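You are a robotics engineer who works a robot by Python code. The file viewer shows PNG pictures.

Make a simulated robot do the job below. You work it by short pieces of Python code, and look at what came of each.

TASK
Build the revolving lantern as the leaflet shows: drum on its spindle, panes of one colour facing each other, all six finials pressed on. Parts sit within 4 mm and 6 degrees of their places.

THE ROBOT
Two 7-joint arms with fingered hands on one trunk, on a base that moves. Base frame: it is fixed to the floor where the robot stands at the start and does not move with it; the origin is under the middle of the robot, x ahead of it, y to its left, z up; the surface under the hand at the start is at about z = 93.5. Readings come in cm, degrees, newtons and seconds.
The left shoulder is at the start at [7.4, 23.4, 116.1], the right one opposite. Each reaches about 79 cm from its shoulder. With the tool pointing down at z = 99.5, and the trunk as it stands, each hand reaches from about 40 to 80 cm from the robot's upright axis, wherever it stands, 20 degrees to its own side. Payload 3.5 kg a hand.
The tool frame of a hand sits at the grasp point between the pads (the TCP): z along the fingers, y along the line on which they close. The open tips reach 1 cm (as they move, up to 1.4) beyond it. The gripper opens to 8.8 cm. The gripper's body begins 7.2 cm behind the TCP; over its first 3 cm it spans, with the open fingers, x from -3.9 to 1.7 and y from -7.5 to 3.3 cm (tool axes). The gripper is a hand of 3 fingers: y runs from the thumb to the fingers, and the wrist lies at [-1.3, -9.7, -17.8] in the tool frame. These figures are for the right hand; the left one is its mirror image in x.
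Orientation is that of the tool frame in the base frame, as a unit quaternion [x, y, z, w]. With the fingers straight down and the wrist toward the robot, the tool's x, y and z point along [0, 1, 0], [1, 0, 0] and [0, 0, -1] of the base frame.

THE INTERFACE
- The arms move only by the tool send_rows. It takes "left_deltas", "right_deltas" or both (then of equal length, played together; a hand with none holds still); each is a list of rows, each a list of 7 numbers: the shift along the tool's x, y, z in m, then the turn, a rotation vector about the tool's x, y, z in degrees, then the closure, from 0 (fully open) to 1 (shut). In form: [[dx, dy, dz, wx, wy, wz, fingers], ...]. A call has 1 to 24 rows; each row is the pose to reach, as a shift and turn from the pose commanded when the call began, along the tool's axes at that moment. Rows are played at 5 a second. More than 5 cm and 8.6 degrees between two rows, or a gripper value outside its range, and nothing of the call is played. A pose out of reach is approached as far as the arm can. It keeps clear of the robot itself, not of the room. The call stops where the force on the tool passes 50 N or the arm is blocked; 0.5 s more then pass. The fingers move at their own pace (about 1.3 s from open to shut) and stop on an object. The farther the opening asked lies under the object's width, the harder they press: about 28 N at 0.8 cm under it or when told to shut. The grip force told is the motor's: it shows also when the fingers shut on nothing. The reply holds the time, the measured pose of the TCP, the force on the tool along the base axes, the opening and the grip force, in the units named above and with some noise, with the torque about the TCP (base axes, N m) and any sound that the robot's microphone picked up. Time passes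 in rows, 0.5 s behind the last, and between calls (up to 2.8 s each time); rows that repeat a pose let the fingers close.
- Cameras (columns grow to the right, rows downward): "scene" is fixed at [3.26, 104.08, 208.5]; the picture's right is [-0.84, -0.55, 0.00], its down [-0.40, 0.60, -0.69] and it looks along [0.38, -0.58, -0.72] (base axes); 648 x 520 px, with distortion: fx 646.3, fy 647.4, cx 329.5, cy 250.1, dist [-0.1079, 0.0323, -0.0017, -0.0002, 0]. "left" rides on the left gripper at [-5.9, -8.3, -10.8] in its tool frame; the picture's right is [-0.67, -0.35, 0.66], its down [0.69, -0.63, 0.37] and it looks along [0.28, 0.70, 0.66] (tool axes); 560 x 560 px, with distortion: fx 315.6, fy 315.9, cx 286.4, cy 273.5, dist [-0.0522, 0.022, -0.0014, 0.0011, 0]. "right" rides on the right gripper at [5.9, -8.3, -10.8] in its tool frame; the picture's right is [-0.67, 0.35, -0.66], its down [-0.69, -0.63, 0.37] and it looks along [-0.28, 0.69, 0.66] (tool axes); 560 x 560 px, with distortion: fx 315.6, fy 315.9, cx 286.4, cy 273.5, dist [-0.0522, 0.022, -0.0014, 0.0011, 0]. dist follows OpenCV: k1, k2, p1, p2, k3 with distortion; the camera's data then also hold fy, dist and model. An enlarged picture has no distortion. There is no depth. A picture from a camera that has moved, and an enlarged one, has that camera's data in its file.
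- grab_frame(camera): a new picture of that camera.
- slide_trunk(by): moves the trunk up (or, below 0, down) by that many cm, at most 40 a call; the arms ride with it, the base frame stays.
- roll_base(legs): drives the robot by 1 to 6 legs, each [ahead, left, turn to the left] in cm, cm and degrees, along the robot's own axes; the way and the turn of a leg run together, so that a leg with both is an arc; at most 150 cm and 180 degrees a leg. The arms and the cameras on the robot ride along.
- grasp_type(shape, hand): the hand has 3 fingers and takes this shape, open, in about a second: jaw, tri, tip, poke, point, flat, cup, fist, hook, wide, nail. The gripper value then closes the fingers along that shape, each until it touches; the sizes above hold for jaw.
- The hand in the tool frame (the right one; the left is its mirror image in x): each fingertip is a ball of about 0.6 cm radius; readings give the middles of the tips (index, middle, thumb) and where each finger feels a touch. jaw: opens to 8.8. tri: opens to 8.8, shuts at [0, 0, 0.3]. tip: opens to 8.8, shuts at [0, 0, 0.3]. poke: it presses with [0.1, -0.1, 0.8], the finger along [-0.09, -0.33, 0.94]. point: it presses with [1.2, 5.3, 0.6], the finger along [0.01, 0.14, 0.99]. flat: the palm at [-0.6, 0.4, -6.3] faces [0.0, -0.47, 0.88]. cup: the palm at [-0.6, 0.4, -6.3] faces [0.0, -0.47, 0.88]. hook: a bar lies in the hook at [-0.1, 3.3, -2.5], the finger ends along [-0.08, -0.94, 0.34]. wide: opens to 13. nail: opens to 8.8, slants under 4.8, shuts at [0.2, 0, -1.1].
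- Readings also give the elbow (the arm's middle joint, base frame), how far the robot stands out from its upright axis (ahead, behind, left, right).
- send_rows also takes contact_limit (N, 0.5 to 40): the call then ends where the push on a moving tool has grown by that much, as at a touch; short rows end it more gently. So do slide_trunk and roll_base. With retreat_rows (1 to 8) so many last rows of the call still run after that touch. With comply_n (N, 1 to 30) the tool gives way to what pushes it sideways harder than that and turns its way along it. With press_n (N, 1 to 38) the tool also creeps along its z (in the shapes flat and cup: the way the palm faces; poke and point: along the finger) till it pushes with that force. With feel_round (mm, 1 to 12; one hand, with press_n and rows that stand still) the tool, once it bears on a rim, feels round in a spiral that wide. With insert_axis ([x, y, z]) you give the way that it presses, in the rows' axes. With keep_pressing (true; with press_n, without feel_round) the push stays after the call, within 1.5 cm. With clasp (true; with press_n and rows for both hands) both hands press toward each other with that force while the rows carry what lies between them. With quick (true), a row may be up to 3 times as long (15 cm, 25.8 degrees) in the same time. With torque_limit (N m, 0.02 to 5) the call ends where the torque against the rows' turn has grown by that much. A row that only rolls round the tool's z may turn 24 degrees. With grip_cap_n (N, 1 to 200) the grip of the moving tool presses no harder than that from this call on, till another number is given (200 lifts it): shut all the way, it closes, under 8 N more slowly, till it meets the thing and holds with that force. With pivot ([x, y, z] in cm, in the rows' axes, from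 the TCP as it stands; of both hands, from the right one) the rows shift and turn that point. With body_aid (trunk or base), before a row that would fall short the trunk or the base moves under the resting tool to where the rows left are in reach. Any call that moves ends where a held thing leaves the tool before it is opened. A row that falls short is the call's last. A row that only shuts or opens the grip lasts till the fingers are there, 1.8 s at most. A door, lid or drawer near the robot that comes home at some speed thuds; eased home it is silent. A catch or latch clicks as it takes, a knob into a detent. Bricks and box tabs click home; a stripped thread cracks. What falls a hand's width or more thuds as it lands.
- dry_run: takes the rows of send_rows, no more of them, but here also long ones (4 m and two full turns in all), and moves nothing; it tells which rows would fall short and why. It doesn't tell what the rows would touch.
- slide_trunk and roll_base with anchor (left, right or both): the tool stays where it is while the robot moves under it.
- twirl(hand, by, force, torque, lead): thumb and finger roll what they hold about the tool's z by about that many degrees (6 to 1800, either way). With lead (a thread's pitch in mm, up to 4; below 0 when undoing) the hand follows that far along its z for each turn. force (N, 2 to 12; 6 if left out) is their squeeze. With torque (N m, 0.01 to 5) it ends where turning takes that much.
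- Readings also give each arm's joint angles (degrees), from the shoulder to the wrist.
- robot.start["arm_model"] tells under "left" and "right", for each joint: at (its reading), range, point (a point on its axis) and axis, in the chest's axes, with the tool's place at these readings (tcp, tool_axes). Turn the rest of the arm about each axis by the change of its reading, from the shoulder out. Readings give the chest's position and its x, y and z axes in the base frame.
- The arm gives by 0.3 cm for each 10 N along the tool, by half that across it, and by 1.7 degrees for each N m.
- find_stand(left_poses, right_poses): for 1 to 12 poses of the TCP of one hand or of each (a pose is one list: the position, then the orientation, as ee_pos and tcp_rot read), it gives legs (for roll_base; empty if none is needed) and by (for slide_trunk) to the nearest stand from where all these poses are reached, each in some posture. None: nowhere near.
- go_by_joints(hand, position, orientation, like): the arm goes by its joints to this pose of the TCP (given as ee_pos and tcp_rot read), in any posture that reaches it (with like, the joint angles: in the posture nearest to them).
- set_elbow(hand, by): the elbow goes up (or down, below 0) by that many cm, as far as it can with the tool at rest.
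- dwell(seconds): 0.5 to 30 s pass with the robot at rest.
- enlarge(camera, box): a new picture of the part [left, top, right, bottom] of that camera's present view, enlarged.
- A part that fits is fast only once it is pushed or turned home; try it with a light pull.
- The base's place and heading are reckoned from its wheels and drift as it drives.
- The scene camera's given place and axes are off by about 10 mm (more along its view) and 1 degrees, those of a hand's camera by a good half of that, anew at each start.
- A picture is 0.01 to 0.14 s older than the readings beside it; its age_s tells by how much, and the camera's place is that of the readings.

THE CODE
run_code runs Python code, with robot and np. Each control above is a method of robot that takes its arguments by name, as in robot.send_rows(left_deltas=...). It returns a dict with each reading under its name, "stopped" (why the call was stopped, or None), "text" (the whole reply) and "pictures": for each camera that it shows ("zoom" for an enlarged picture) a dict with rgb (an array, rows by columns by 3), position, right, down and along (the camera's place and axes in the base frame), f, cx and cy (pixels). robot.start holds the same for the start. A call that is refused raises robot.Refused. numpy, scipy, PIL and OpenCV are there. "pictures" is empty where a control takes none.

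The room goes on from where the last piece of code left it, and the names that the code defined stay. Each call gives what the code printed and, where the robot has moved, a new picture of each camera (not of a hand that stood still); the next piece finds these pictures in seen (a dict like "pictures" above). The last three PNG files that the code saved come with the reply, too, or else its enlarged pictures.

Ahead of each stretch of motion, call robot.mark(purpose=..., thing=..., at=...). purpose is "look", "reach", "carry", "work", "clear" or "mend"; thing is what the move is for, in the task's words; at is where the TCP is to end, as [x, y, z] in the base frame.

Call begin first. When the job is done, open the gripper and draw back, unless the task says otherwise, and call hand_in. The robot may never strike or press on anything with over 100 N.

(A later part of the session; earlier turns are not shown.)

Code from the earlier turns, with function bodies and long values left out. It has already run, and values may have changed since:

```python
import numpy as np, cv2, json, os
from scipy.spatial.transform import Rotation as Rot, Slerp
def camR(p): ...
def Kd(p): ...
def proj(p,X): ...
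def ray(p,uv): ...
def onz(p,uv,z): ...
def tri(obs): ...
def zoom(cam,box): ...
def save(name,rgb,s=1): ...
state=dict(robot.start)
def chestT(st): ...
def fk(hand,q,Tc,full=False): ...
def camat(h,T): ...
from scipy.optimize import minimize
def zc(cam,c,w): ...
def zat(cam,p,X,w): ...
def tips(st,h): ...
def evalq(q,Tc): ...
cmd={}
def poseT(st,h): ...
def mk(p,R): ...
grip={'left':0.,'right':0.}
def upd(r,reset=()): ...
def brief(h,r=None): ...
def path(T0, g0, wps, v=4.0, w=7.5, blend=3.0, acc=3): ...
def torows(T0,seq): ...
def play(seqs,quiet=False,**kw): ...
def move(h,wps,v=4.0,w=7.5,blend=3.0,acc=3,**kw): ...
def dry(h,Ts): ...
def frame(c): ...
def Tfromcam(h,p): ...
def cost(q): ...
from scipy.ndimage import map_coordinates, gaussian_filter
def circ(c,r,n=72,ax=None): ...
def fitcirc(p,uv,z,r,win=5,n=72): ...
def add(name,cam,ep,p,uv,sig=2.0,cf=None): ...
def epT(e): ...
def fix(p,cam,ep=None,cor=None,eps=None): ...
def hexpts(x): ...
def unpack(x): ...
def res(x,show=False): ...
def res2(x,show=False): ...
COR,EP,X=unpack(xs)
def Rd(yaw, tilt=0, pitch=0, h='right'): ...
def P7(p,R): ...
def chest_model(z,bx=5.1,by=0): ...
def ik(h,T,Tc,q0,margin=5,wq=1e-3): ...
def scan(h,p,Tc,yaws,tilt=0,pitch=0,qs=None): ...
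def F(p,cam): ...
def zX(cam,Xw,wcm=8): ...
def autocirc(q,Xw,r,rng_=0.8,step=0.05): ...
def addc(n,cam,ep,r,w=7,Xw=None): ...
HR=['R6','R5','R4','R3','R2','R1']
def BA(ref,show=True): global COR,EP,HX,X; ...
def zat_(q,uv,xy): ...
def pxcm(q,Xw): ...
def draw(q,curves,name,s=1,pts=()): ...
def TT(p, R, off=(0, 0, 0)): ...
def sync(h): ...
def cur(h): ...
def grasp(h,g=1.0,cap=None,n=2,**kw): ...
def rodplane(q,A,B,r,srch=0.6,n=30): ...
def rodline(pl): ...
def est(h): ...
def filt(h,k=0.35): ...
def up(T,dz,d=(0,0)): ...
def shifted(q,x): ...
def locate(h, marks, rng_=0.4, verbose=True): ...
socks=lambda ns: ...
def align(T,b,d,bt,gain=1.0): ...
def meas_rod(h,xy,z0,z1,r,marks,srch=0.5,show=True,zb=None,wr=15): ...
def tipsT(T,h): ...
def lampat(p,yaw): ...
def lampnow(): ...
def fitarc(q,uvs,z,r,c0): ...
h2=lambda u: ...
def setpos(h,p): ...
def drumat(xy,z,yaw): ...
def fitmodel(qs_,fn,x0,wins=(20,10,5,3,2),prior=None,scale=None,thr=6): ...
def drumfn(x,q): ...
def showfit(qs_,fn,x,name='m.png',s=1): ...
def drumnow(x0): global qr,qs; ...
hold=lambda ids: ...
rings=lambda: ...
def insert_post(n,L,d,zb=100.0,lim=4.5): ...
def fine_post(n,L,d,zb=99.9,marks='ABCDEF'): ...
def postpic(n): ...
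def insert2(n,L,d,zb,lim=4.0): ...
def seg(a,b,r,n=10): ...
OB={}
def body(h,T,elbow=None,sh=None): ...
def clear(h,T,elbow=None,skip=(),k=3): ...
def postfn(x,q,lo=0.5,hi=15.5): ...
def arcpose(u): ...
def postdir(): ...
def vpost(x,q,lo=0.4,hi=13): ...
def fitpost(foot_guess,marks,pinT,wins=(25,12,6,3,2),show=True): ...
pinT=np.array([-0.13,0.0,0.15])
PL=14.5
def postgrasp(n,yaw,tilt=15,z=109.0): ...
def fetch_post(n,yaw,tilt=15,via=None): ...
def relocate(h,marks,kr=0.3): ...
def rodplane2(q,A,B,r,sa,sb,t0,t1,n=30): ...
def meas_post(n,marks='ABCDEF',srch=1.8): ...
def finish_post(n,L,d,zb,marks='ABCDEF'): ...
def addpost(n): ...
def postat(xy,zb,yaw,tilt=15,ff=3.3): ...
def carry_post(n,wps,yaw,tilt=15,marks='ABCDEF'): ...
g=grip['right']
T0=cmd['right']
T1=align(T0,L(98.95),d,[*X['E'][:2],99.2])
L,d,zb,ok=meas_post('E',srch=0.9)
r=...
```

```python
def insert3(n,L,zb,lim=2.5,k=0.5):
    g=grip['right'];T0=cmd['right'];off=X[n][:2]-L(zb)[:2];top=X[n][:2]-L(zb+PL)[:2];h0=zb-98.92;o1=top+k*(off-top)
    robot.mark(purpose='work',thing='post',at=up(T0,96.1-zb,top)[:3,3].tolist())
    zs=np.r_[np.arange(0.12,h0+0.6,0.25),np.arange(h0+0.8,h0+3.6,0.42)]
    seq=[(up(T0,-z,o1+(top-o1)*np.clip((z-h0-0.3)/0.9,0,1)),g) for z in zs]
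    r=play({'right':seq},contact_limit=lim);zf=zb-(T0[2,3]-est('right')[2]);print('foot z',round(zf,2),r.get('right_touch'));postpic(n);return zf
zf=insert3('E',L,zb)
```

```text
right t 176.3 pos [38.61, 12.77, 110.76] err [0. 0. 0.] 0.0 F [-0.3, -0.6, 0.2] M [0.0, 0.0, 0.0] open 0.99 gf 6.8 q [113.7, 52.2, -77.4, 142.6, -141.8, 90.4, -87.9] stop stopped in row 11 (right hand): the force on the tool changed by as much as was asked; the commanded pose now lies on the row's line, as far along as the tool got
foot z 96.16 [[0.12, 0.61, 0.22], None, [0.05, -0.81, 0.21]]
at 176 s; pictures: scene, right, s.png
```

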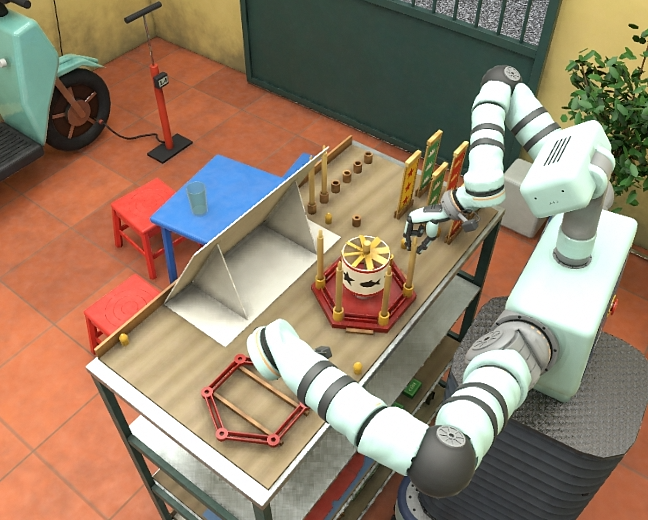

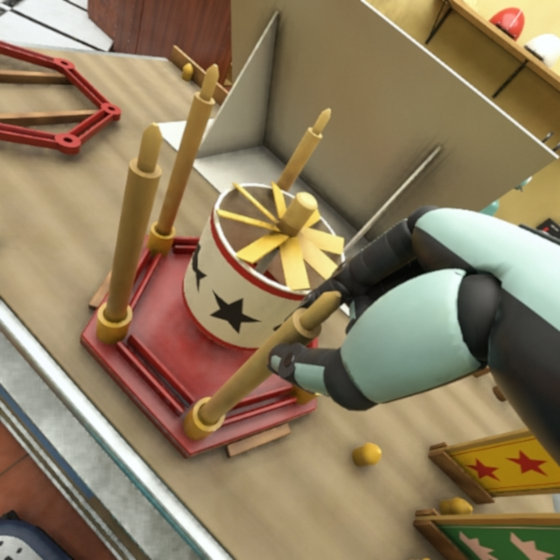

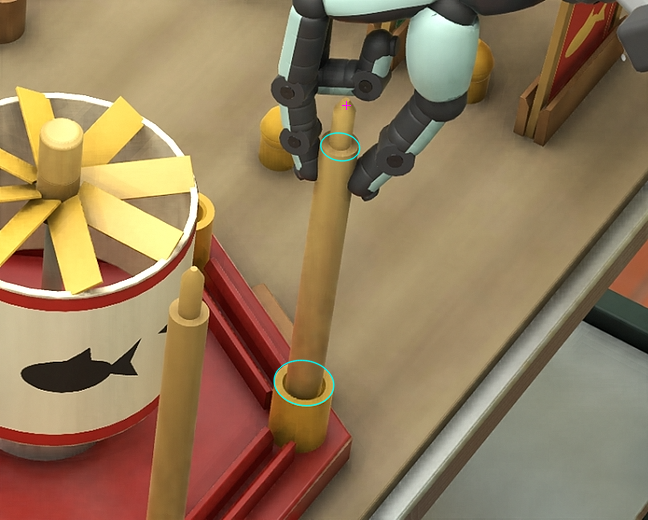

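```python
addpost('E');PL=11.2
def postgrasp(n,yaw,tilt=15): return TT([*X[n][:2],94.5+PL],Rd(yaw,tilt),pinT)
def fetch_post(n,yaw,tilt=15,via=None,rise=8.0):
    filt('right',0.5);T0=cmd['right'].copy();Tg=postgrasp(n,yaw,tilt);back=-Tg[:3,2]
    def ap(s): T=Tg.copy();T[:3,3]+=s*back;return T
    sq=path(T0,0.66,[(up(T0,rise),0.66)]+[(a,0.66) for a in via]+[(up(ap(7),3),0.66),(ap(4.5),0.66)],v=4.0,blend=4)
    t=dry('right',[a for a,b in sq][-23:]+[Tg]);cl=min(clear('right',a,k=1)[0] for a in [a for a,b in sq]+[Tg]);cl2=clear('right',up(Tg,4.5),skip=(n,),k=1);print(cl,cl2)
    if 'every row' not in t or cl[0]<0.6 or cl2[0][0]<1: print(t);return False
    robot.mark(purpose='clear',thing='post',at=up(T0,rise)[:3,3].tolist())
    play({'right':[(T0,0.66)]},quiet=True)
    robot.mark(purpose='reach',thing='post',at=Tg[:3,3].tolist())
    play({'right':sq})
    k=int(n[1]);relocate('right',hold(range(1,7))+[(np.r_[X['p%d'%j][:2],110.5],.7) for j in range(max(k-1,1),k+1)]+[(X['sh'],1.1)])
    move('right',[(Tg,0.7)],v=2.0,acc=2,quiet=True)
    r=grasp('right',0.93,cap=7,n=1);tc=r.get('right_touch');OB.pop(n,None)
    return bool(tc and tc[0] is not None and tc[2] is not None and abs(tc[0][0]+tc[2][0]-0.06)/2<0.25)
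def meas_post(n,marks='ABCDEF',srch=1.8):
    xy=X[n][:2];cx_=locate('right',socks(marks)+hold(range(3,7))+[(X['sh'],1.1)]);T=cur('right');pw=T[:3,3]+cx_[:3]+T[:3,:3]@pinT;zb=pw[2]-PL
    c=[*xy,zb+4];qr=shifted(fix(zX('right',c,14),'right'),cx_);qs=fix(zX('scene',c,16),'scene')
    pl=[rodplane2(q,[*xy,zb],pw,0.7,srch,0.4,t0,t1) for q,t0,t1 in ((qr,0.07,0.6),(qs,0.27,0.85))];L=rodline(pl);d=L(110)-L(100);d/=np.linalg.norm(d)
    print([p[2] for p in pl],'zb',round(zb,2),'foot off',L(zb)[:2]-xy,'lean',d[:2]*57.3,'pinch miss',(L(pw[2])-pw)[:2])
    ims=[draw(q,[circ(L(zb),.7),circ(L(zb+6),.7),circ(X[n],1.15)],None) for q in (qr,qs)];save('m.png',np.hstack([ims[0][20:540],ims[1]]))
    return L,d,zb,min(p[2][3] for p in pl)>3.8 and np.linalg.norm((L(pw[2])-pw)[:2])<0.45
_postat=postat
def postat(xy,zb,yaw,tilt=15,ff=2.3): return _postat(xy,zb,yaw,tilt,ff)
def finish_post(n,L,d,zb,marks='ABCDEF'):
    for k in range(3):
        e=np.linalg.norm(L(zb)[:2]-X[n][:2])
        if e<0.35 and np.linalg.norm(d[:2])*57.3<1.8: return insert3(n,L,zb,k=0.7)
        if k==2: break
        T1=align(cmd['right'],L(zb+PL),d,[*X[n][:2],99.3+PL],gain=0.8);move('right',[T1],v=0.5,w=1.5,acc=2,quiet=True)
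        L,d,zb,ok=meas_post(n,marks,0.9)
        if not ok or state['right_grip_force']<4: break
    print('not inserted')
if fetch_post('p2',0,28,via=[mk([52,-3,119.5],Rd(5,22))]):
    L,d,zb,ok=carry_post('A',[postat([63,-3],101.5,4,28),postat([57,5],101.5,8,28)],10,28)
    if ok: zf=finish_post('A',L,d,zb)
```

```text
(1.3, 'palm2', 'p2') [(7.0, 'knuckle', 'p1')]
right t 181.6 pos [72.23, -7.07, 109.87] err [-0.04  0.01  0.  ] 0.37 F [-0.5, 0.0, -0.9] M [0.02, -0.02, -0.02] open 2.89 gf 0.1 q [88.8, 58.7, -69.5, 69.7, -99.6, 58.0, -156.1] stop None
locate right 7 [-0.12  0.26  0.16 -0.12  0.28 -0.03] res 1.2
  actual-cmd [-0.02  0.33  0.06] [-0.16  0.23 -0.22]
right t 184.0 pos [72.18, -5.3, 105.59] err [-0.09 -0.34 -0.3 ] 0.23 F [-0.1, -0.8, -1.2] M [0.03, 0.01, 0.03] open 1.11 gf 7.0 q [85.1, 56.6, -70.3, 71.8, -102.7, 52.4, -150.4] stop None
[[0.07, 1.02, 0.27], [-0.65, -0.33, -4.49], [0.0, -1.13, 0.17]] ['right_touch: [[0.14, 0.63, 0.31], -, [0.08, -0.85, 0.27]]']
(4.1, 'knuckle', 'card')
right t 186.9 pos [55.64, 11.08, 110.62] err [-0.   -0.45 -0.27] 0.2 F [-0.1, -0.3, -0.1] M [-0.02, -0.03, 0.05] open 0.93 gf 3.2 q [95.1, 57.4, -72.9, 111.9, -127.2, 60.8, -111.2] stop None
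[[0.12, 1.01, 0.38], [-0.64, -0.3, -4.61], [0.0, -1.13, 0.17]] [[0.2, 0.63, 0.33], None, [0.15, -0.7, 0.31]]
locate right 3 [-0.09  0.17  0.04  0.04 -0.   -0.12] res 0.7
[(-0.09, 0.08, 0.7, 4.72), (-0.23, 0.03, 0.66, 5.08)] zb 99.18 foot off [-0.2  -0.11] lean [ 0.13 -0.57] pinch miss [-0.02  0.08]
right t 189.3 pos [55.77, 11.32, 107.3] err [-0.04 -0.43 -0.01] 0.2 F [-0.8, -0.7, -0.5] M [-0.02, -0.02, 0.0] open 0.93 gf 3.5 q [91.6, 55.9, -74.4, 112.2, -132.2, 58.6, -108.2] stop None
foot z 95.53 [[0.19, 0.62, 0.37], None, [0.05, -0.75, 0.24]]
at 189 s; pictures: scene, right, m.png, s.png
```

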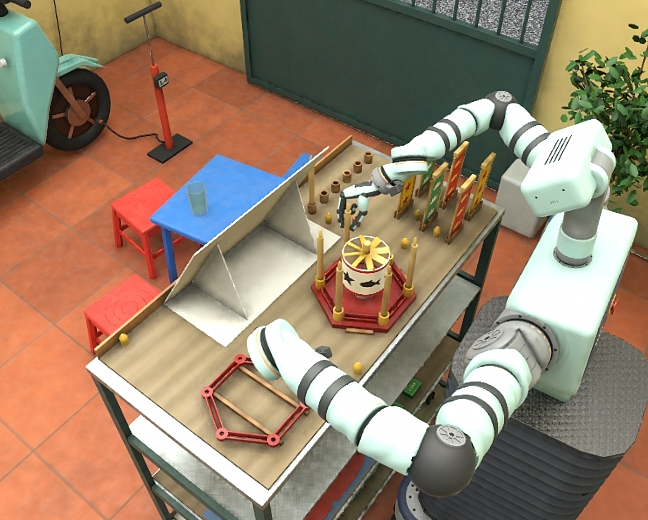

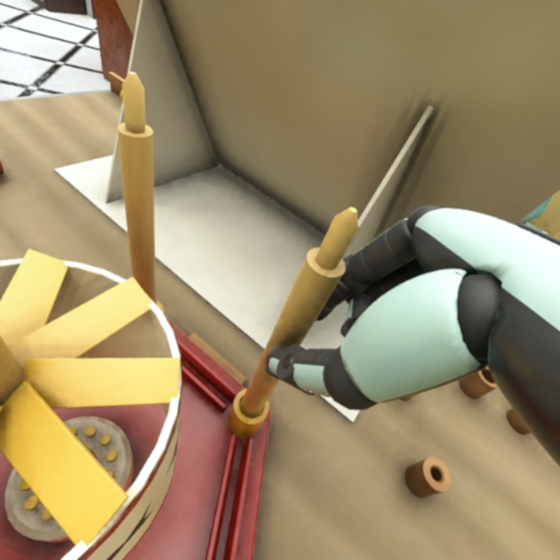

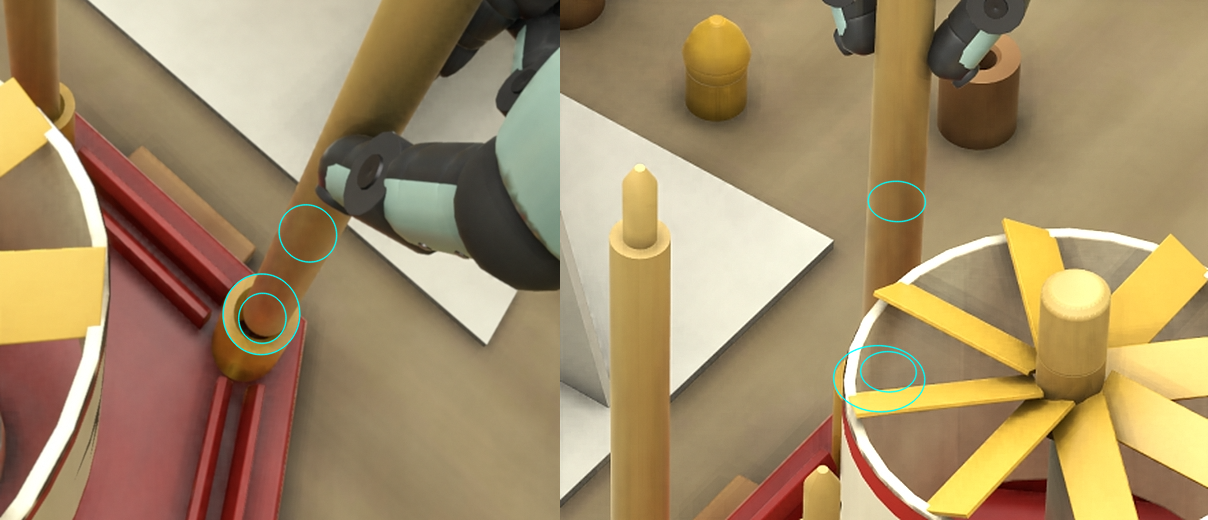

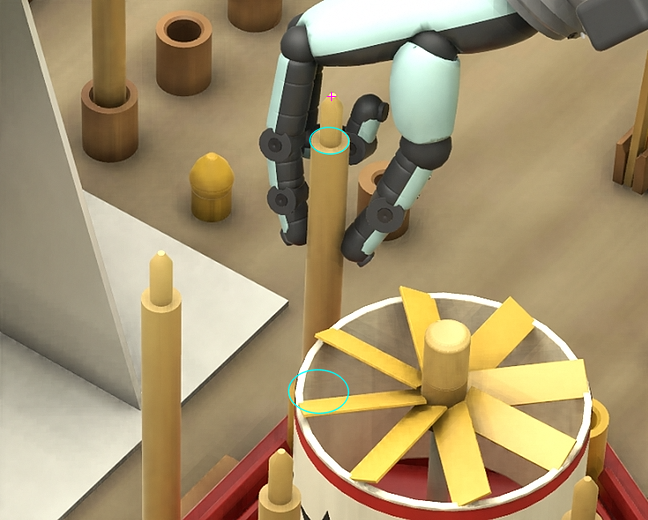

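```python
addpost('A')
if fetch_post('p1',6,30,via=[mk([62,-8,116.5],Rd(6,30))],rise=9.5):
    L,d,zb,ok=carry_post('F',[postat([64,-4.5],101.5,7,30),postat([54,2],101.5,9,30)],10,30)
    if ok: zf=finish_post('F',L,d,zb)
```

```text
(1.4, 'knuckle', 'postA') [(4.4, 'cam', 'card')]
right t 194.2 pos [73.08, -2.31, 110.03] err [ 0.16 -0.23  0.24] 0.46 F [0.0, -0.3, -0.5] M [-0.02, -0.02, -0.03] open 2.95 gf 0.0 q [89.7, 51.7, -68.4, 63.5, -95.1, 57.7, -163.3] stop None
locate right 4 [-0.08  0.25  0.15 -0.01  0.23 -0.03] res 1.0
  actual-cmd [0.04 0.12 0.37] [-0.1  -0.34  0.16]
right t 196.7 pos [72.68, -0.28, 105.84] err [-0.01 -0.44 -0.05] 0.46 F [-0.2, -0.2, -0.1] M [0.0, 0.04, -0.01] open 1.14 gf 3.1 q [86.1, 49.5, -69.5, 65.9, -97.8, 52.1, -157.9] stop None
[[0.12, 1.01, 0.19], [-0.62, -0.33, -4.44], [-0.05, -1.18, 0.21]] ['right_touch: [[0.21, 0.6, 0.41], -, [0.18, -0.63, 0.3]]']
(3.1, 'cam', 'card')
right t 199.7 pos [46.68, 6.85, 110.67] err [ 0.05 -0.35 -0.22] 0.14 F [1.3, 0.2, -0.1] M [-0.01, 0.0, 0.01] open 1.03 gf 3.1 q [89.7, 71.2, -66.9, 134.4, -131.4, 63.8, -102.0] stop None
[[0.12, 1.01, 0.19], [-0.77, -0.34, -4.55], [0.14, -1.05, 0.26]] [[0.2, 0.68, 0.36], None, [0.36, -0.68, 0.33]]
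locate right 4 [-0.11 -0.04  0.12 -0.06 -0.01  0.3 ] res 3.0
[(0.01, 0.47, 0.72, 5.69), (-0.29, 0.13, 0.68, 5.99)] zb 99.28 foot off [-0.29 -0.06] lean [0.91 1.26] pinch miss [-0.07  0.46]
at 200 s; pictures: scene, right, m.png
```

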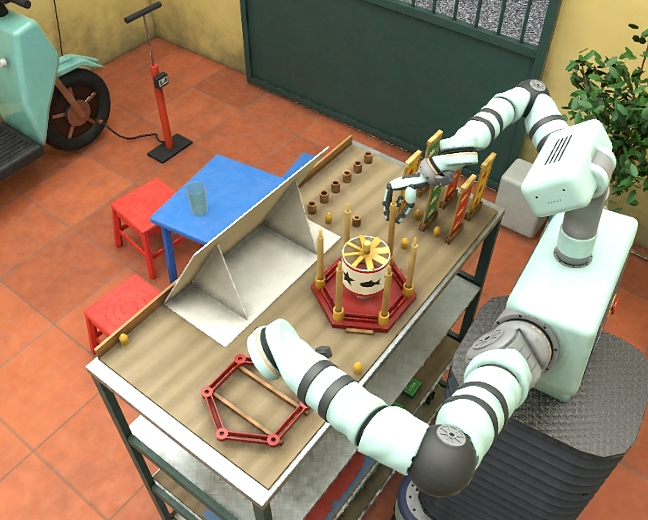

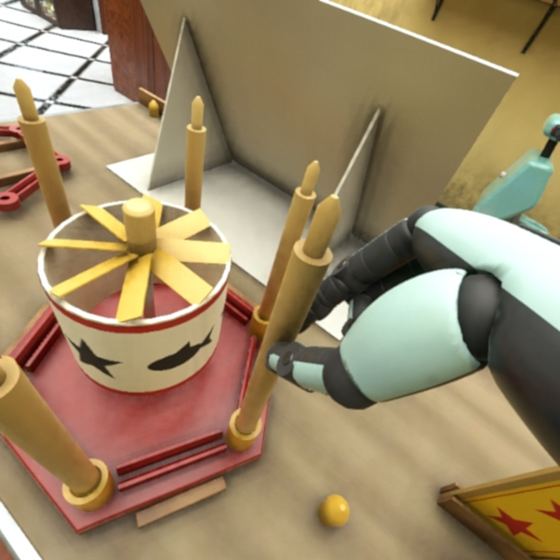

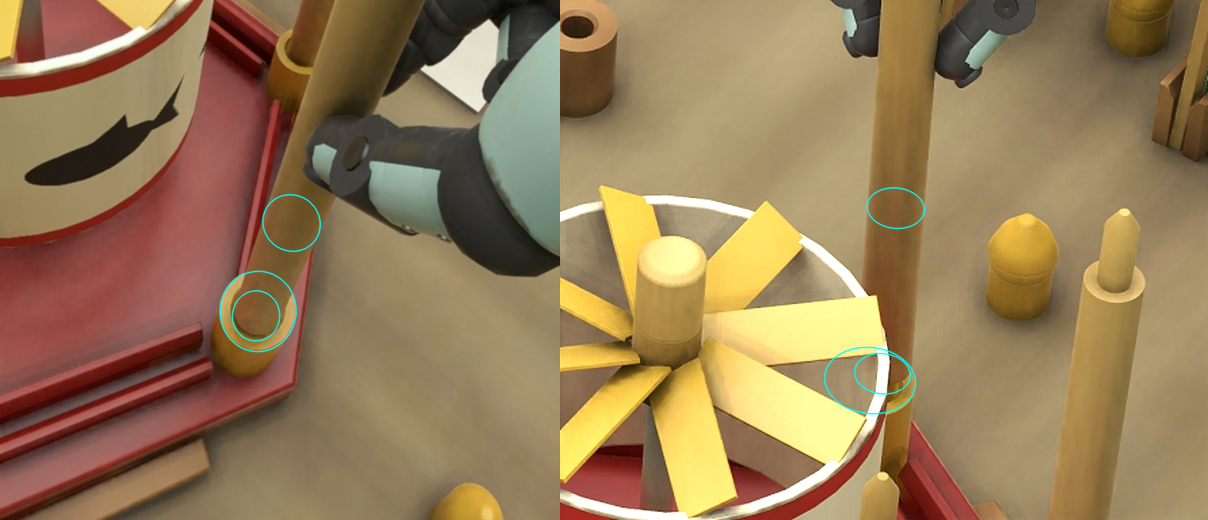

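```python
zf=insert3('F',L,zb,k=0.95)
```

```text
right t 202.4 pos [46.74, 6.55, 107.01] err [ 0.   -0.46 -0.21] 0.29 F [1.4, -1.5, 0.1] M [0.0, 0.02, -0.02] open 0.98 gf 3.8 q [85.7, 70.5, -70.5, 135.6, -139.3, 60.9, -97.8] stop None
foot z 95.31 [[0.43, 0.47, 0.51], None, [0.47, -0.49, 0.4]]
at 202 s; pictures: scene, right, s.png
```

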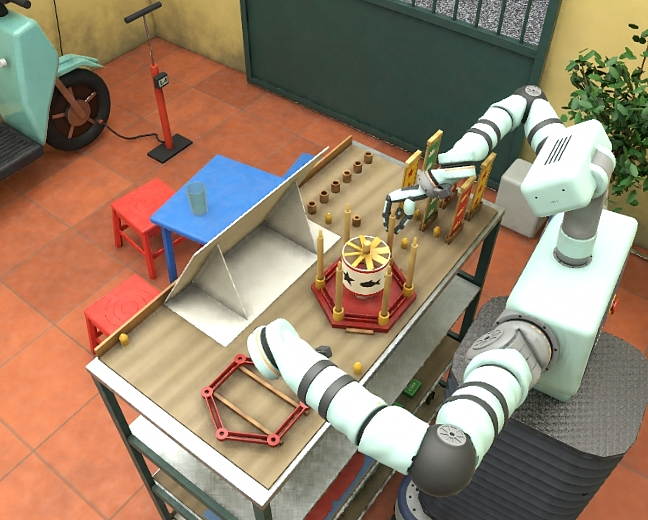

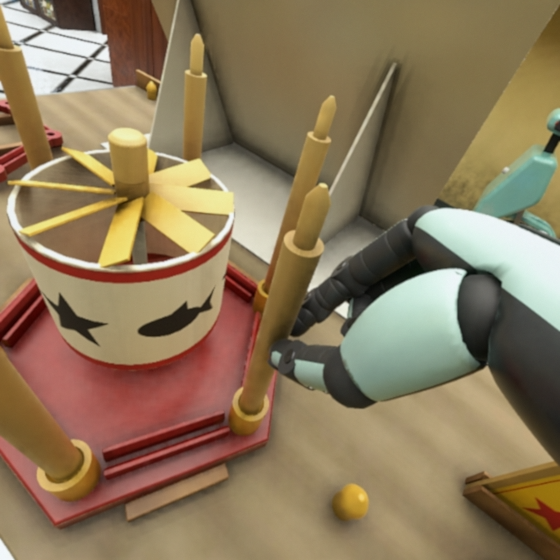

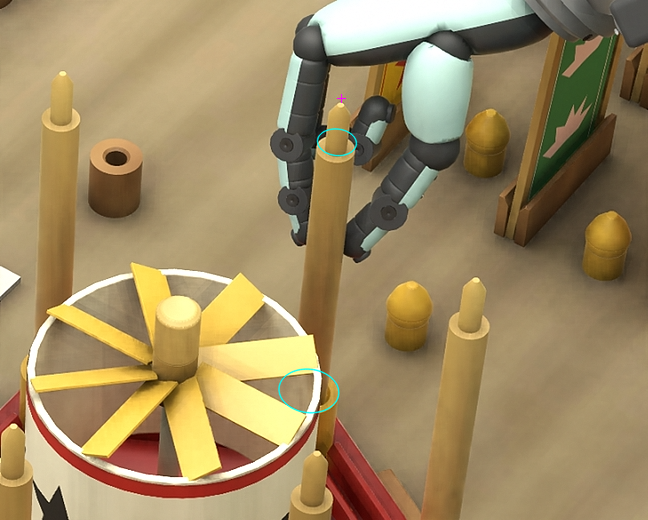

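```python
addpost('F');filt('right',0.5);T0=cmd['right'].copy()
Tw=mk([43,12,124],Rd(30,5))
robot.mark(purpose='clear',thing='post',at=Tw[:3,3].tolist())
r=play({'right':[(T0,0.66)]+path(T0,0.66,[(up(T0,10.5,(0.2,-1)),0.66),(Tw,0.66)],v=3.6)})
q=fix(zX('scene',[47.4,17.1,107],32),'scene');draw(q,[circ([*X[n][:2],112.05],.7) for n in 'ABCDEF'],'s.png',1.5,[[*X[n][:2],114.2] for n in 'ABCDEF'])
def mid(a,b,t=0.5): return X[a]*(1-t)+X[b]*t
dl=X['O'][:2]-np.mean([X[n][:2] for n in HR],0)
def ikbest(h,T,Tc):
    seeds=[[100,45,-80,100,-120,75,-130],[115,30,-80,90,-120,80,-150],[90,60,-60,110,-120,80,-120]] if h=='right' else [[70,60,-60,100,110,-75,110],[50,100,-40,108,140,-60,10],[90,50,-70,110,120,-80,130]]
    return min((ik(h,T,Tc,np.array(s_,float),margin=5) for s_ in seeds),key=lambda a:round(a[1],1))
for by in [12,22,30]:
  for z in [118,127]:
    Tc=chest_model(z,4.9,by);s=''
    for h,p,yw in [('right',mid('R2','R3'),55.6),('left',mid('R4','R5'),-64.4),('left',mid('R5','R6'),55.6)]:
        es=[ikbest(h,mk(pp,Rd(yw,0,0,h)),Tc)[1] for pp in ([*p[:2],96.4],[*p[:2],116],[*(p[:2]+dl),116],[*(p[:2]+dl),112.8])];s+=' | %s %d '%(h,yw)+str(np.round(es,1))
    print(by,z,s)
```

```text
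right t 206.1 pos [42.99, 11.96, 123.69] err [-0.01 -0.04 -0.31] 0.34 F [0.2, 0.4, 0.4] M [0.01, -0.03, 0.0] open 3.04 gf 0.0 q [122.3, 57.8, -68.7, 116.7, -107.9, 87.2, -140.9] stop None
12 118  | right 55 [0.6 1.9 0.  0. ] | left -64 [0.  0.8 0.  0. ] | left 55 [0. 0. 0. 0.]
12 127  | right 55 [3.3 1.4 0.  0. ] | left -64 [0. 0. 0. 0.] | left 55 [0. 0. 0. 0.]
22 118  | right 55 [0.  0.  2.  1.2] | left -64 [0. 0. 0. 0.] | left 55 [0. 0. 0. 0.]
22 127  | right 55 [0.  0.  0.1 0. ] | left -64 [0. 0. 0. 0.] | left 55 [0. 0. 0. 0.]
30 118  | right 55 [0.  0.  5.3 4.4] | left -64 [0. 0. 0. 0.] | left 55 [0. 0. 0. 0.]
30 127  | right 55 [0.  0.  2.8 1.9] | left -64 [0. 0. 0. 0.] | left 55 [0. 0. 0. 0.]
at 206 s; pictures: scene, right, s.png
```

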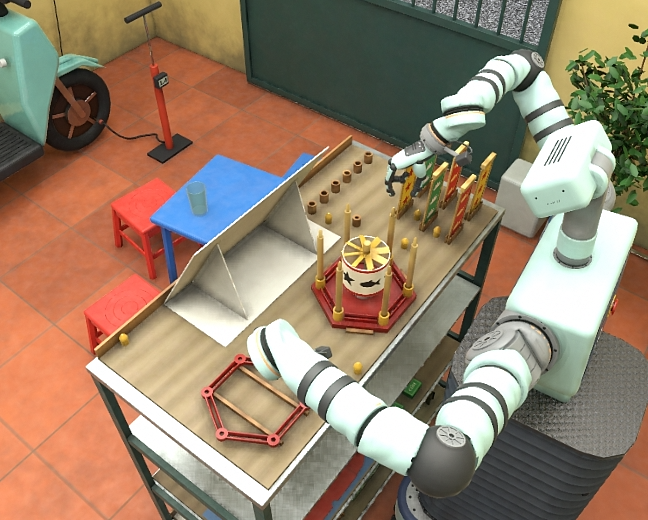

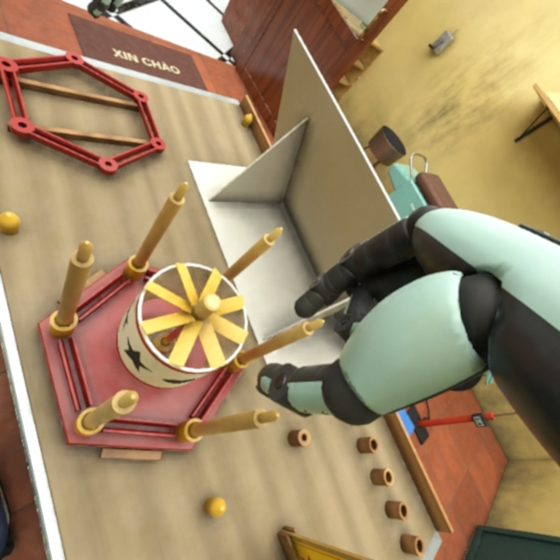

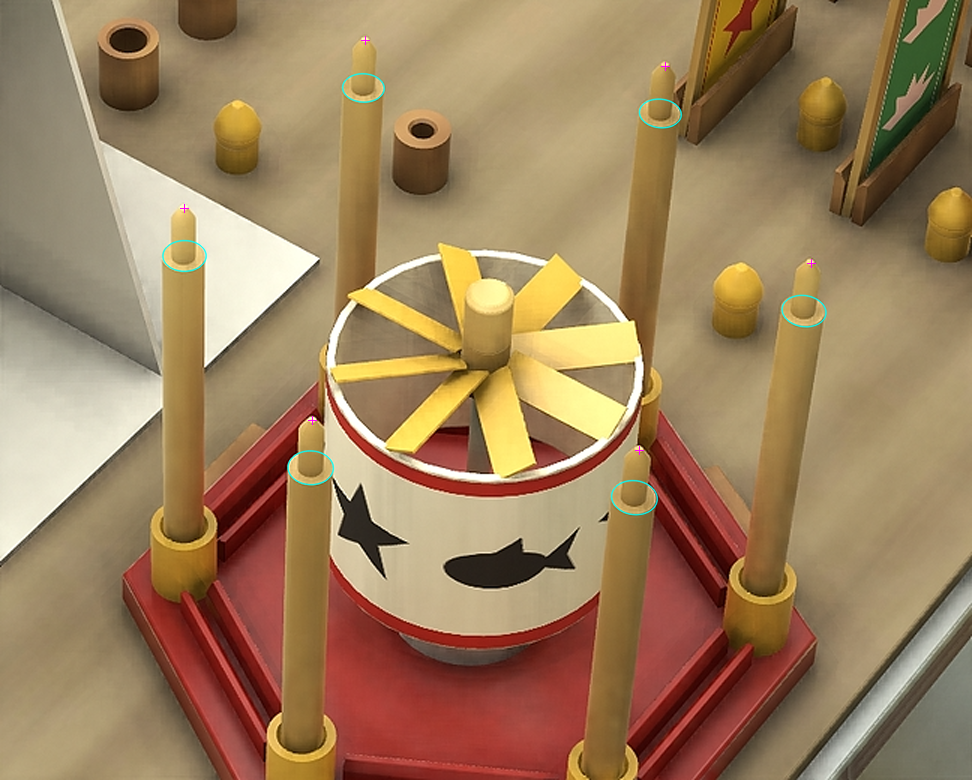

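```python
import time;t0=time.time()
sides={'AB':('A','B',-4.4),'DE':('D','E',-4.4),'AF':('A','F',-64.4),'CD':('C','D',-64.4),'BC':('B','C',55.6),'EF':('E','F',55.6)}
def ik1(h,T,Tc): return ik(h,T,Tc,np.array([100,45,-80,100,-120,75,-130.]) if h=='right' else np.array([70,60,-60,100,110,-75,110.]),margin=4)
for by in [12,19]:
    Tc=chest_model(137,4.9,by)
    for tilt in [0,-15]:
        print(by,tilt,'pick',{n:round(ik1('right',mk(X[n]-[0,0,.5],Rd(-4.4,tilt)),Tc)[1],1) for n in ['Y1','Y2','G1','G2','Rd1','Rd2']})
        print('   put',{k:[round(ik1('right',mk([*mid(a,b)[:2],z],Rd(yw,tilt)),Tc)[1],1) for z in (131.5,114)] for k,(a,b,yw) in sides.items()})
print(time.time()-t0)
```

```text
12 0 pick {'Y1': 0.0, 'Y2': 1.3, 'G1': 0.3, 'G2': 0.0, 'Rd1': 2.9, 'Rd2': 0.0}
   put {'AB': [0.0, 0.0], 'DE': [0.0, 0.0], 'AF': [0.0, 0.0], 'CD': [0.0, 0.0], 'BC': [1.1, 0.0], 'EF': [0.0, 0.0]}
12 -15 pick {'Y1': 0.0, 'Y2': 2.8, 'G1': 0.0, 'G2': 0.0, 'Rd1': 2.1, 'Rd2': 0.7}
   put {'AB': [0.0, 0.0], 'DE': [0.0, 0.0], 'AF': [0.0, 0.0], 'CD': [0.1, 0.6], 'BC': [0.0, 0.0], 'EF': [0.0, 0.0]}
19 0 pick {'Y1': 0.0, 'Y2': 0.0, 'G1': 0.0, 'G2': 0.0, 'Rd1': 2.0, 'Rd2': 0.0}
   put {'AB': [0.0, 0.0], 'DE': [0.0, 0.0], 'AF': [0.0, 0.0], 'CD': [0.0, 0.0], 'BC': [1.3, 0.0], 'EF': [0.8, 0.0]}
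19 -15 pick {'Y1': 0.0, 'Y2': 0.5, 'G1': 0.4, 'G2': 0.0, 'Rd1': 2.6, 'Rd2': 0.0}
   put {'AB': [0.0, 0.0], 'DE': [0.0, 0.0], 'AF': [0.0, 0.0], 'CD': [0.0, 0.0], 'BC': [0.0, 0.0], 'EF': [0.0, 0.0]}
14.481133937835693
at 206 s; pictures: none, as the robot has not moved
```

```python
gR=np.r_[mid('R3','R2',0.58)[:2],96.15];gL=np.r_[mid('R4','R5',0.58)[:2],96.15]
robot.mark(purpose='reach',thing='top ring',at=gL.tolist())
r=upd(robot.roll_base(legs=[[0,7,0]]))
r=upd(robot.slide_trunk(by=8));r=upd(robot.grasp_type(shape='jaw',hand='right'),['left','right']);grip['right']=0
print(state['robot x, y, heading'],state['chest position'],state['right_ee_pos'],state['left_ee_pos'])
for h in ['left','right']: cmd[h]=mk(est(h),cur(h)[:3,:3])
cl_=locate('left',rings()+[(np.r_[X[n][:2],112.05],.7) for n in 'BCD'],0.6);cr_=locate('right',rings()+[(np.r_[X[n][:2],112.05],.7) for n in 'ABCDEF']+[(X['sh'],1.1)],0.6)
TgR=TT(gR,Rd(55.6,-5),[-0.2,0,0.2]);TgL=TT(gL,Rd(-64.4,0,0,'left'),[0.15,0,0.25])
D3=np.r_[dl,0]
for h,Tg in [('right',TgR),('left',TgL)]:
    print(dry(h,[up(Tg,24),up(Tg,12),Tg,up(Tg,10),up(Tg,20),up(Tg,20,dl/2),up(Tg,20,dl),up(Tg,16.3,dl)]))
    q_,e=ik1(h,Tg,chestT(state));el=fk(h,q_,chestT(state),True)[1][3];print(np.round(q_),el,clear(h,Tg,el))
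```

```text
[5.48, 19.21, 0.1] [3.41, 19.29, 126.38] [42.99, 19.12, 131.66] [47.11, 60.35, 119.85]
locate left 5 [-0.33 -0.09 -0.02 -0.05  0.1   0.02] res 0.3
locate right 11 [-0.31 -0.03  0.01  0.06 -0.13  0.  ] res 1.0
every row is in reach
right fingertips at the last pose, as now bent (base frame): [[45.3, 13.9, 112.4], [46.6, 13.3, 112.5], [40.2, 5.6, 112.6]]
[  92.  -10.  -92.   54. -129.   50. -152.] [ 34.42  11.58 123.03] [(1.1, 'forearm', 'postD'), (4.2, 'elbow', 'postE'), (5.3, 'forearm', 'postC')]
every row is in reach
left fingertips at the last pose, as now bent (base frame): [[44.8, 22.7, 112.4], [46.1, 23.3, 112.4], [43.0, 27.7, 112.5]]
[ 25.  77. -33.  83. 136. -72. -50.] [ 16.95  71.39 120.28] [(25.3, 'knuckle', 'card'), (30.1, 'knuckle', 'postC'), (35.5, 'knuckle', 'drum')]
at 214 s; pictures: scene, right, left, 1000_zoom.png, 1002_zoom.png, 1004_zoom.png
```

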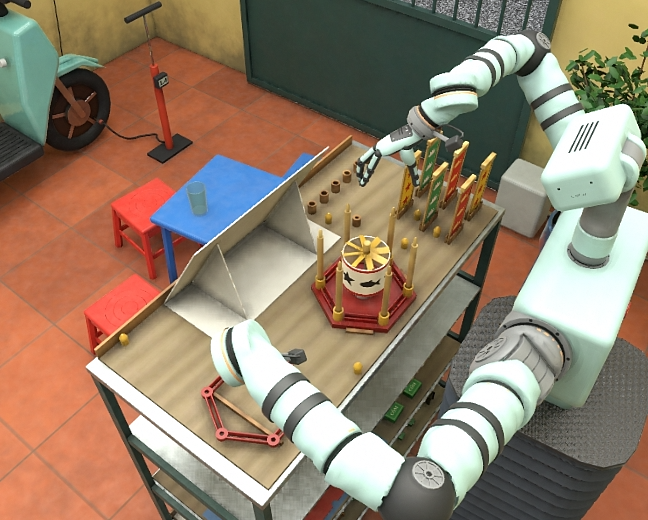

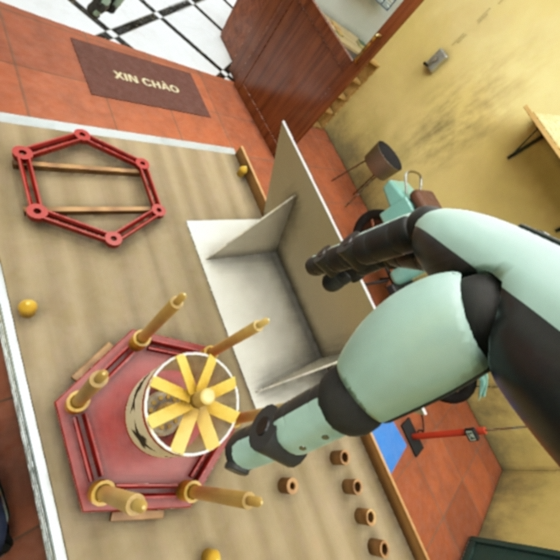

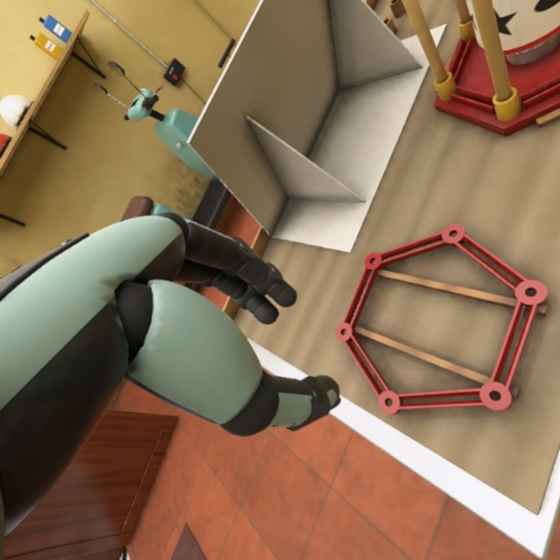

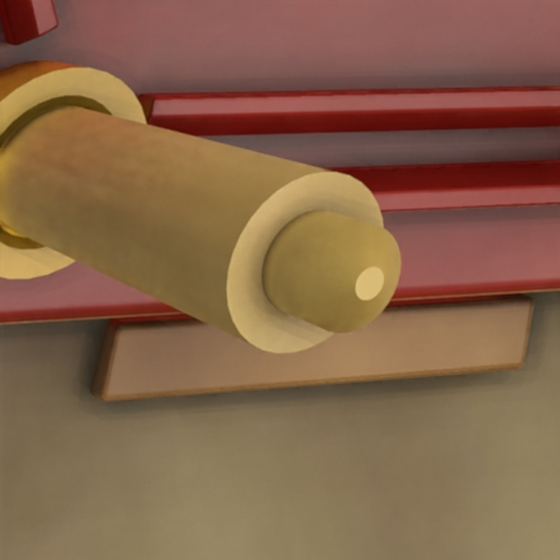

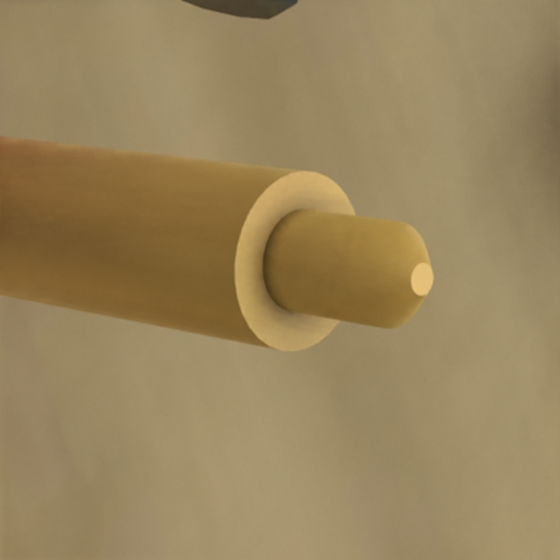

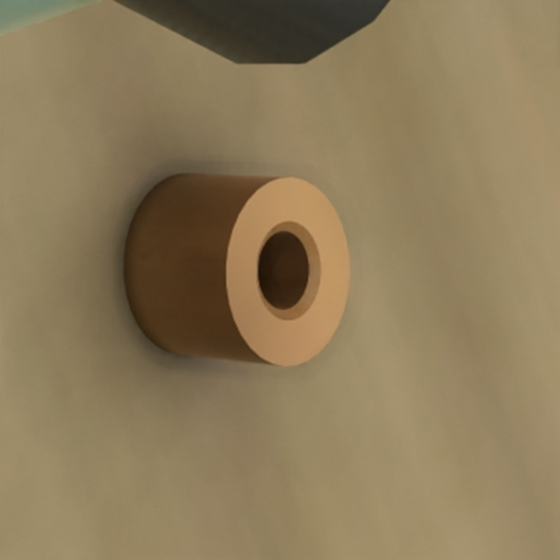

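```python
OFF=np.array([-0.30,-0.06,0.])
_fix,_poseT,_Tfromcam=fix,poseT,Tfromcam
def fix(p,cam,ep=None,cor=None,eps=None):
    q=_fix(p,cam,ep,cor,eps)
    if cam!='scene' and ep is None: q['position']=q['position']+OFF
    return q
def poseT(st,h): T=_poseT(st,h);T[:3,3]+=OFF;return T
def Tfromcam(h,p): T=_Tfromcam(h,p);T[:3,3]+=OFF;return T
def est(h): return (poseT(state,h)[:3,3]+cur(h)[:3,3])/2
_brief=brief
for h,c_ in (('left',cl_),('right',cr_)):
    T=_Tfromcam(h,frame(h));R=Slerp([0,1],Rot.from_matrix([_poseT(state,h)[:3,:3],Rot.from_rotvec(np.radians(c_[3:])).as_matrix()@T[:3,:3]]))(0.6).as_matrix();cmd[h]=mk(T[:3,3]+c_[:3],R)
gR=np.r_[mid('R3','R2',0.52)[:2],96.13];gL=np.r_[mid('R4','R5',0.62)[:2],96.15]
TgR=TT(gR,Rd(55.6,-12),[-0.3,0,0.2]);TgL=TT(gL,Rd(-64.4,0,0,'left'),[0.15,0,0.25])
sR=path(cmd['right'],0,[(up(TgR,25,(-1,-6)),0.5),(up(TgR,14),0.62),(up(TgR,5),0.64)],v=4,blend=6);sL=path(cmd['left'],grip['left'],[(up(TgL,12),0.62),(up(TgL,5),0.64)],v=2.2,w=4)
t=dry('right',[a for a,b in sR]+[TgR,up(TgR,10),up(TgR,20),up(TgR,20,dl),up(TgR,16.3,dl)]);print(t,min(clear('right',a,k=1)[0] for a,b in sR))
if 'every row' in t:
    robot.mark(purpose='reach',thing='top ring',at=gR.tolist())
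    r=play({'right':sR,'left':sL});el=np.array(state['right_elbow'])+OFF;print(el,clear('right',cmd['right'],el),clear('right',TgR,el-[0,0,2.5]))
    for h in ('left','right'): c_=relocate(h,rings(),0.4)
```

```text
every row is in reach
right fingertips at the last pose, as now bent (base frame): [[45.0, 14.3, 112.3], [46.3, 13.7, 112.6], [39.9, 5.9, 112.6]] (11.4, 'flange', 'postC')
right t 219.4 pos [46.49, 46.4, 101.26] err [-0.04  0.03 -0.  ] 0.27 F [0.6, 0.1, 1.1] M [0.02, 0.02, 0.0] open 3.14 gf 0.0 q [102.4, -9.1, -93.5, 60.6, -129.2, 56.3, -147.6] stop None
left t 219.4 pos [48.59, 61.82, 101.39] err [-0.13  0.12 -0.01] 0.28 F [-0.3, 0.7, 0.1] M [-0.01, 0.01, 0.0] open 3.26 gf 0.1 q [27.7, 81.5, -30.5, 85.9, 139.1, -76.9, -44.1] stop None
[ 33.87  12.56 128.32] [(6.3, 'forearm', 'postD'), (9.3, 'elbow', 'postE'), (9.6, 'forearm', 'postC')] [(3.2, 'forearm', 'postD'), (6.9, 'elbow', 'postE'), (7.7, 'forearm', 'postC')]
locate left 4 [-0.17 -0.13 -0.1   0.04  0.09 -0.04] res 0.3
  actual-cmd [-0.2   0.04 -0.02] [0.2  0.1  0.28]
locate right 6 [-0.15 -0.06 -0.07  0.04 -0.07  0.15] res 0.4
  actual-cmd [-0.35  0.05 -0.15] [-0.11  0.33 -0.31]
at 219 s; pictures: scene, right, left, 1034_zoom.png, 1036_zoom.png, 1038_zoom.png
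```

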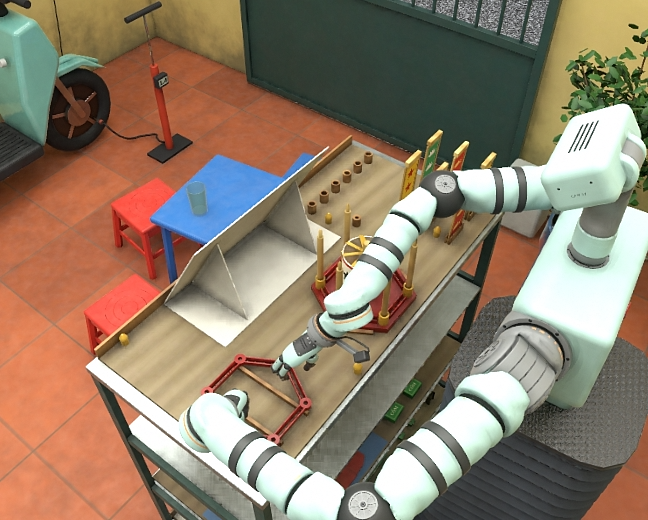

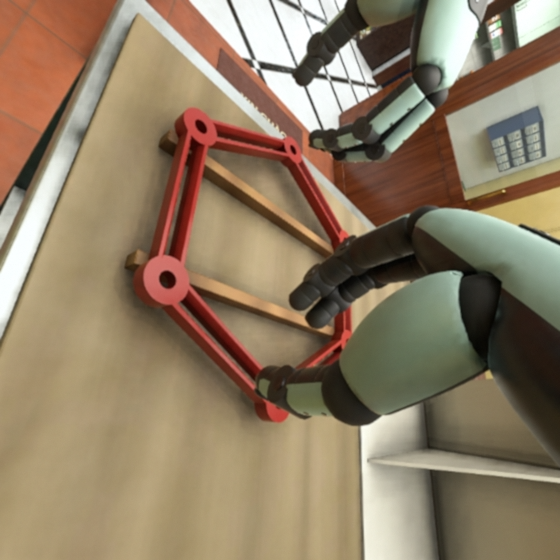

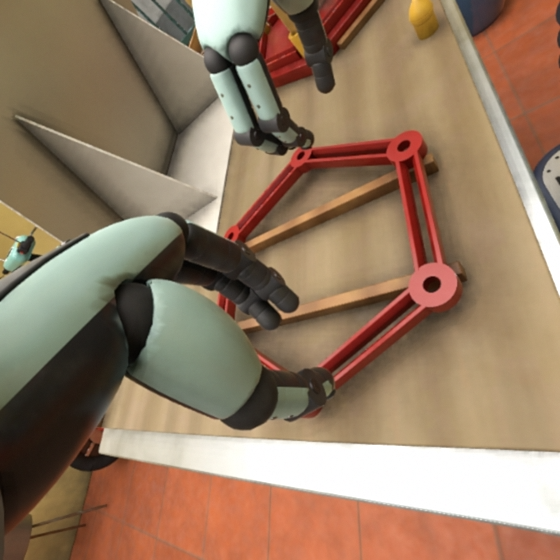

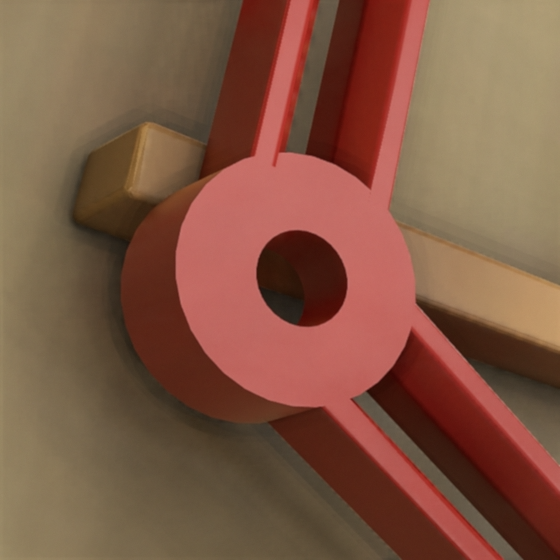

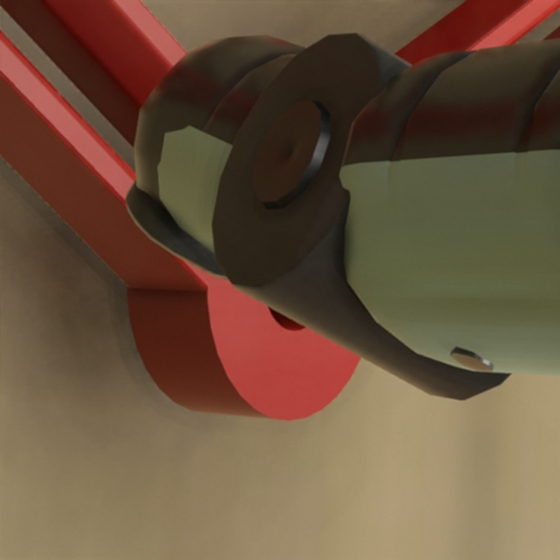

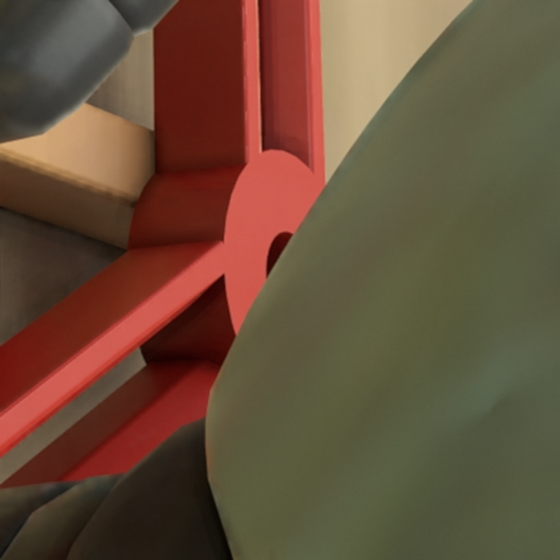

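```python
def tiny(): save('t.png',np.zeros((8,8,3)))
def both(wR,wL,v=4.0,w=7.5,blend=3.0,acc=3,**kw):
    f=lambda h,ws:[(a,grip[h]) if isinstance(a,np.ndarray) else a for a in ws]
    return play({'right':path(cmd['right'],grip['right'],f('right',wR),v,w,blend,acc),'left':path(cmd['left'],grip['left'],f('left',wL),v,w,blend,acc)},**kw)
r=both([(TgR,0.68)],[(TgL,0.68)],v=1.8,acc=2,contact_limit=4)
if not r['stopped']:
    r=play({'right':[(cmd['right'],0.95)],'left':[(cmd['left'],0.95)]},grip_cap_n=8)
    for h in ('left','right'): print(state[h+'_fingertips'],r.get(h+'_touch'))
    for h in ('left','right'): c_=locate(h,rings())
print(state['right_elbow']);tiny()
```

```text
right t 222.2 pos [46.72, 46.08, 96.5] err [ 0.19 -0.29  0.24] 0.27 F [0.6, 0.2, 1.1] M [0.04, 0.01, -0.03] open 2.8 gf 0.0 q [96.5, -12.2, -96.3, 55.8, -132.6, 52.9, -146.5] stop None
left t 222.2 pos [48.91, 61.76, 96.47] err [0.19 0.06 0.07] 0.28 F [-0.9, 0.1, 0.1] M [-0.03, 0.02, -0.01] open 2.84 gf 0.0 q [26.4, 76.7, -32.5, 82.2, 135.5, -73.7, -48.7] stop None
right t 223.5 pos [46.69, 46.28, 96.44] err [ 0.16 -0.09  0.18] 0.34 F [0.0, 1.0, -0.5] M [0.02, 0.01, 0.03] open 1.29 gf 7.8 q [96.4, -12.4, -96.3, 55.5, -132.5, 52.8, -146.6] stop None
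left t 223.5 pos [48.9, 61.77, 96.44] err [0.18 0.07 0.04] 0.28 F [0.0, -1.0, -0.9] M [-0.04, -0.03, -0.03] open 1.51 gf 7.8 q [26.4, 76.7, -32.6, 82.1, 135.5, -73.7, -48.8] stop None
[[-0.57, 1.12, 0.26], [0.85, 1.2, 0.35], [0.02, -1.14, 0.24]] [[-0.44, 0.7, 0.32], [0.96, 0.7, 0.31], [0.0, -0.66, 0.24]]
[[0.53, 1.16, 0.32], [-0.95, 1.08, 0.23], [0.05, -1.15, 0.22]] [[0.51, 0.82, 0.25], [-0.89, 0.59, 0.29], [0.04, -0.79, 0.26]]
locate left 3 [-0.02 -0.17 -0.15  0.04 -0.09  0.09] res 1.0
locate right 4 [-0.08 -0.16 -0.16  0.03 -0.3   0.19] res 0.8
[33.82, 13.17, 124.54]
at 224 s; pictures: scene, right, left, t.png
```

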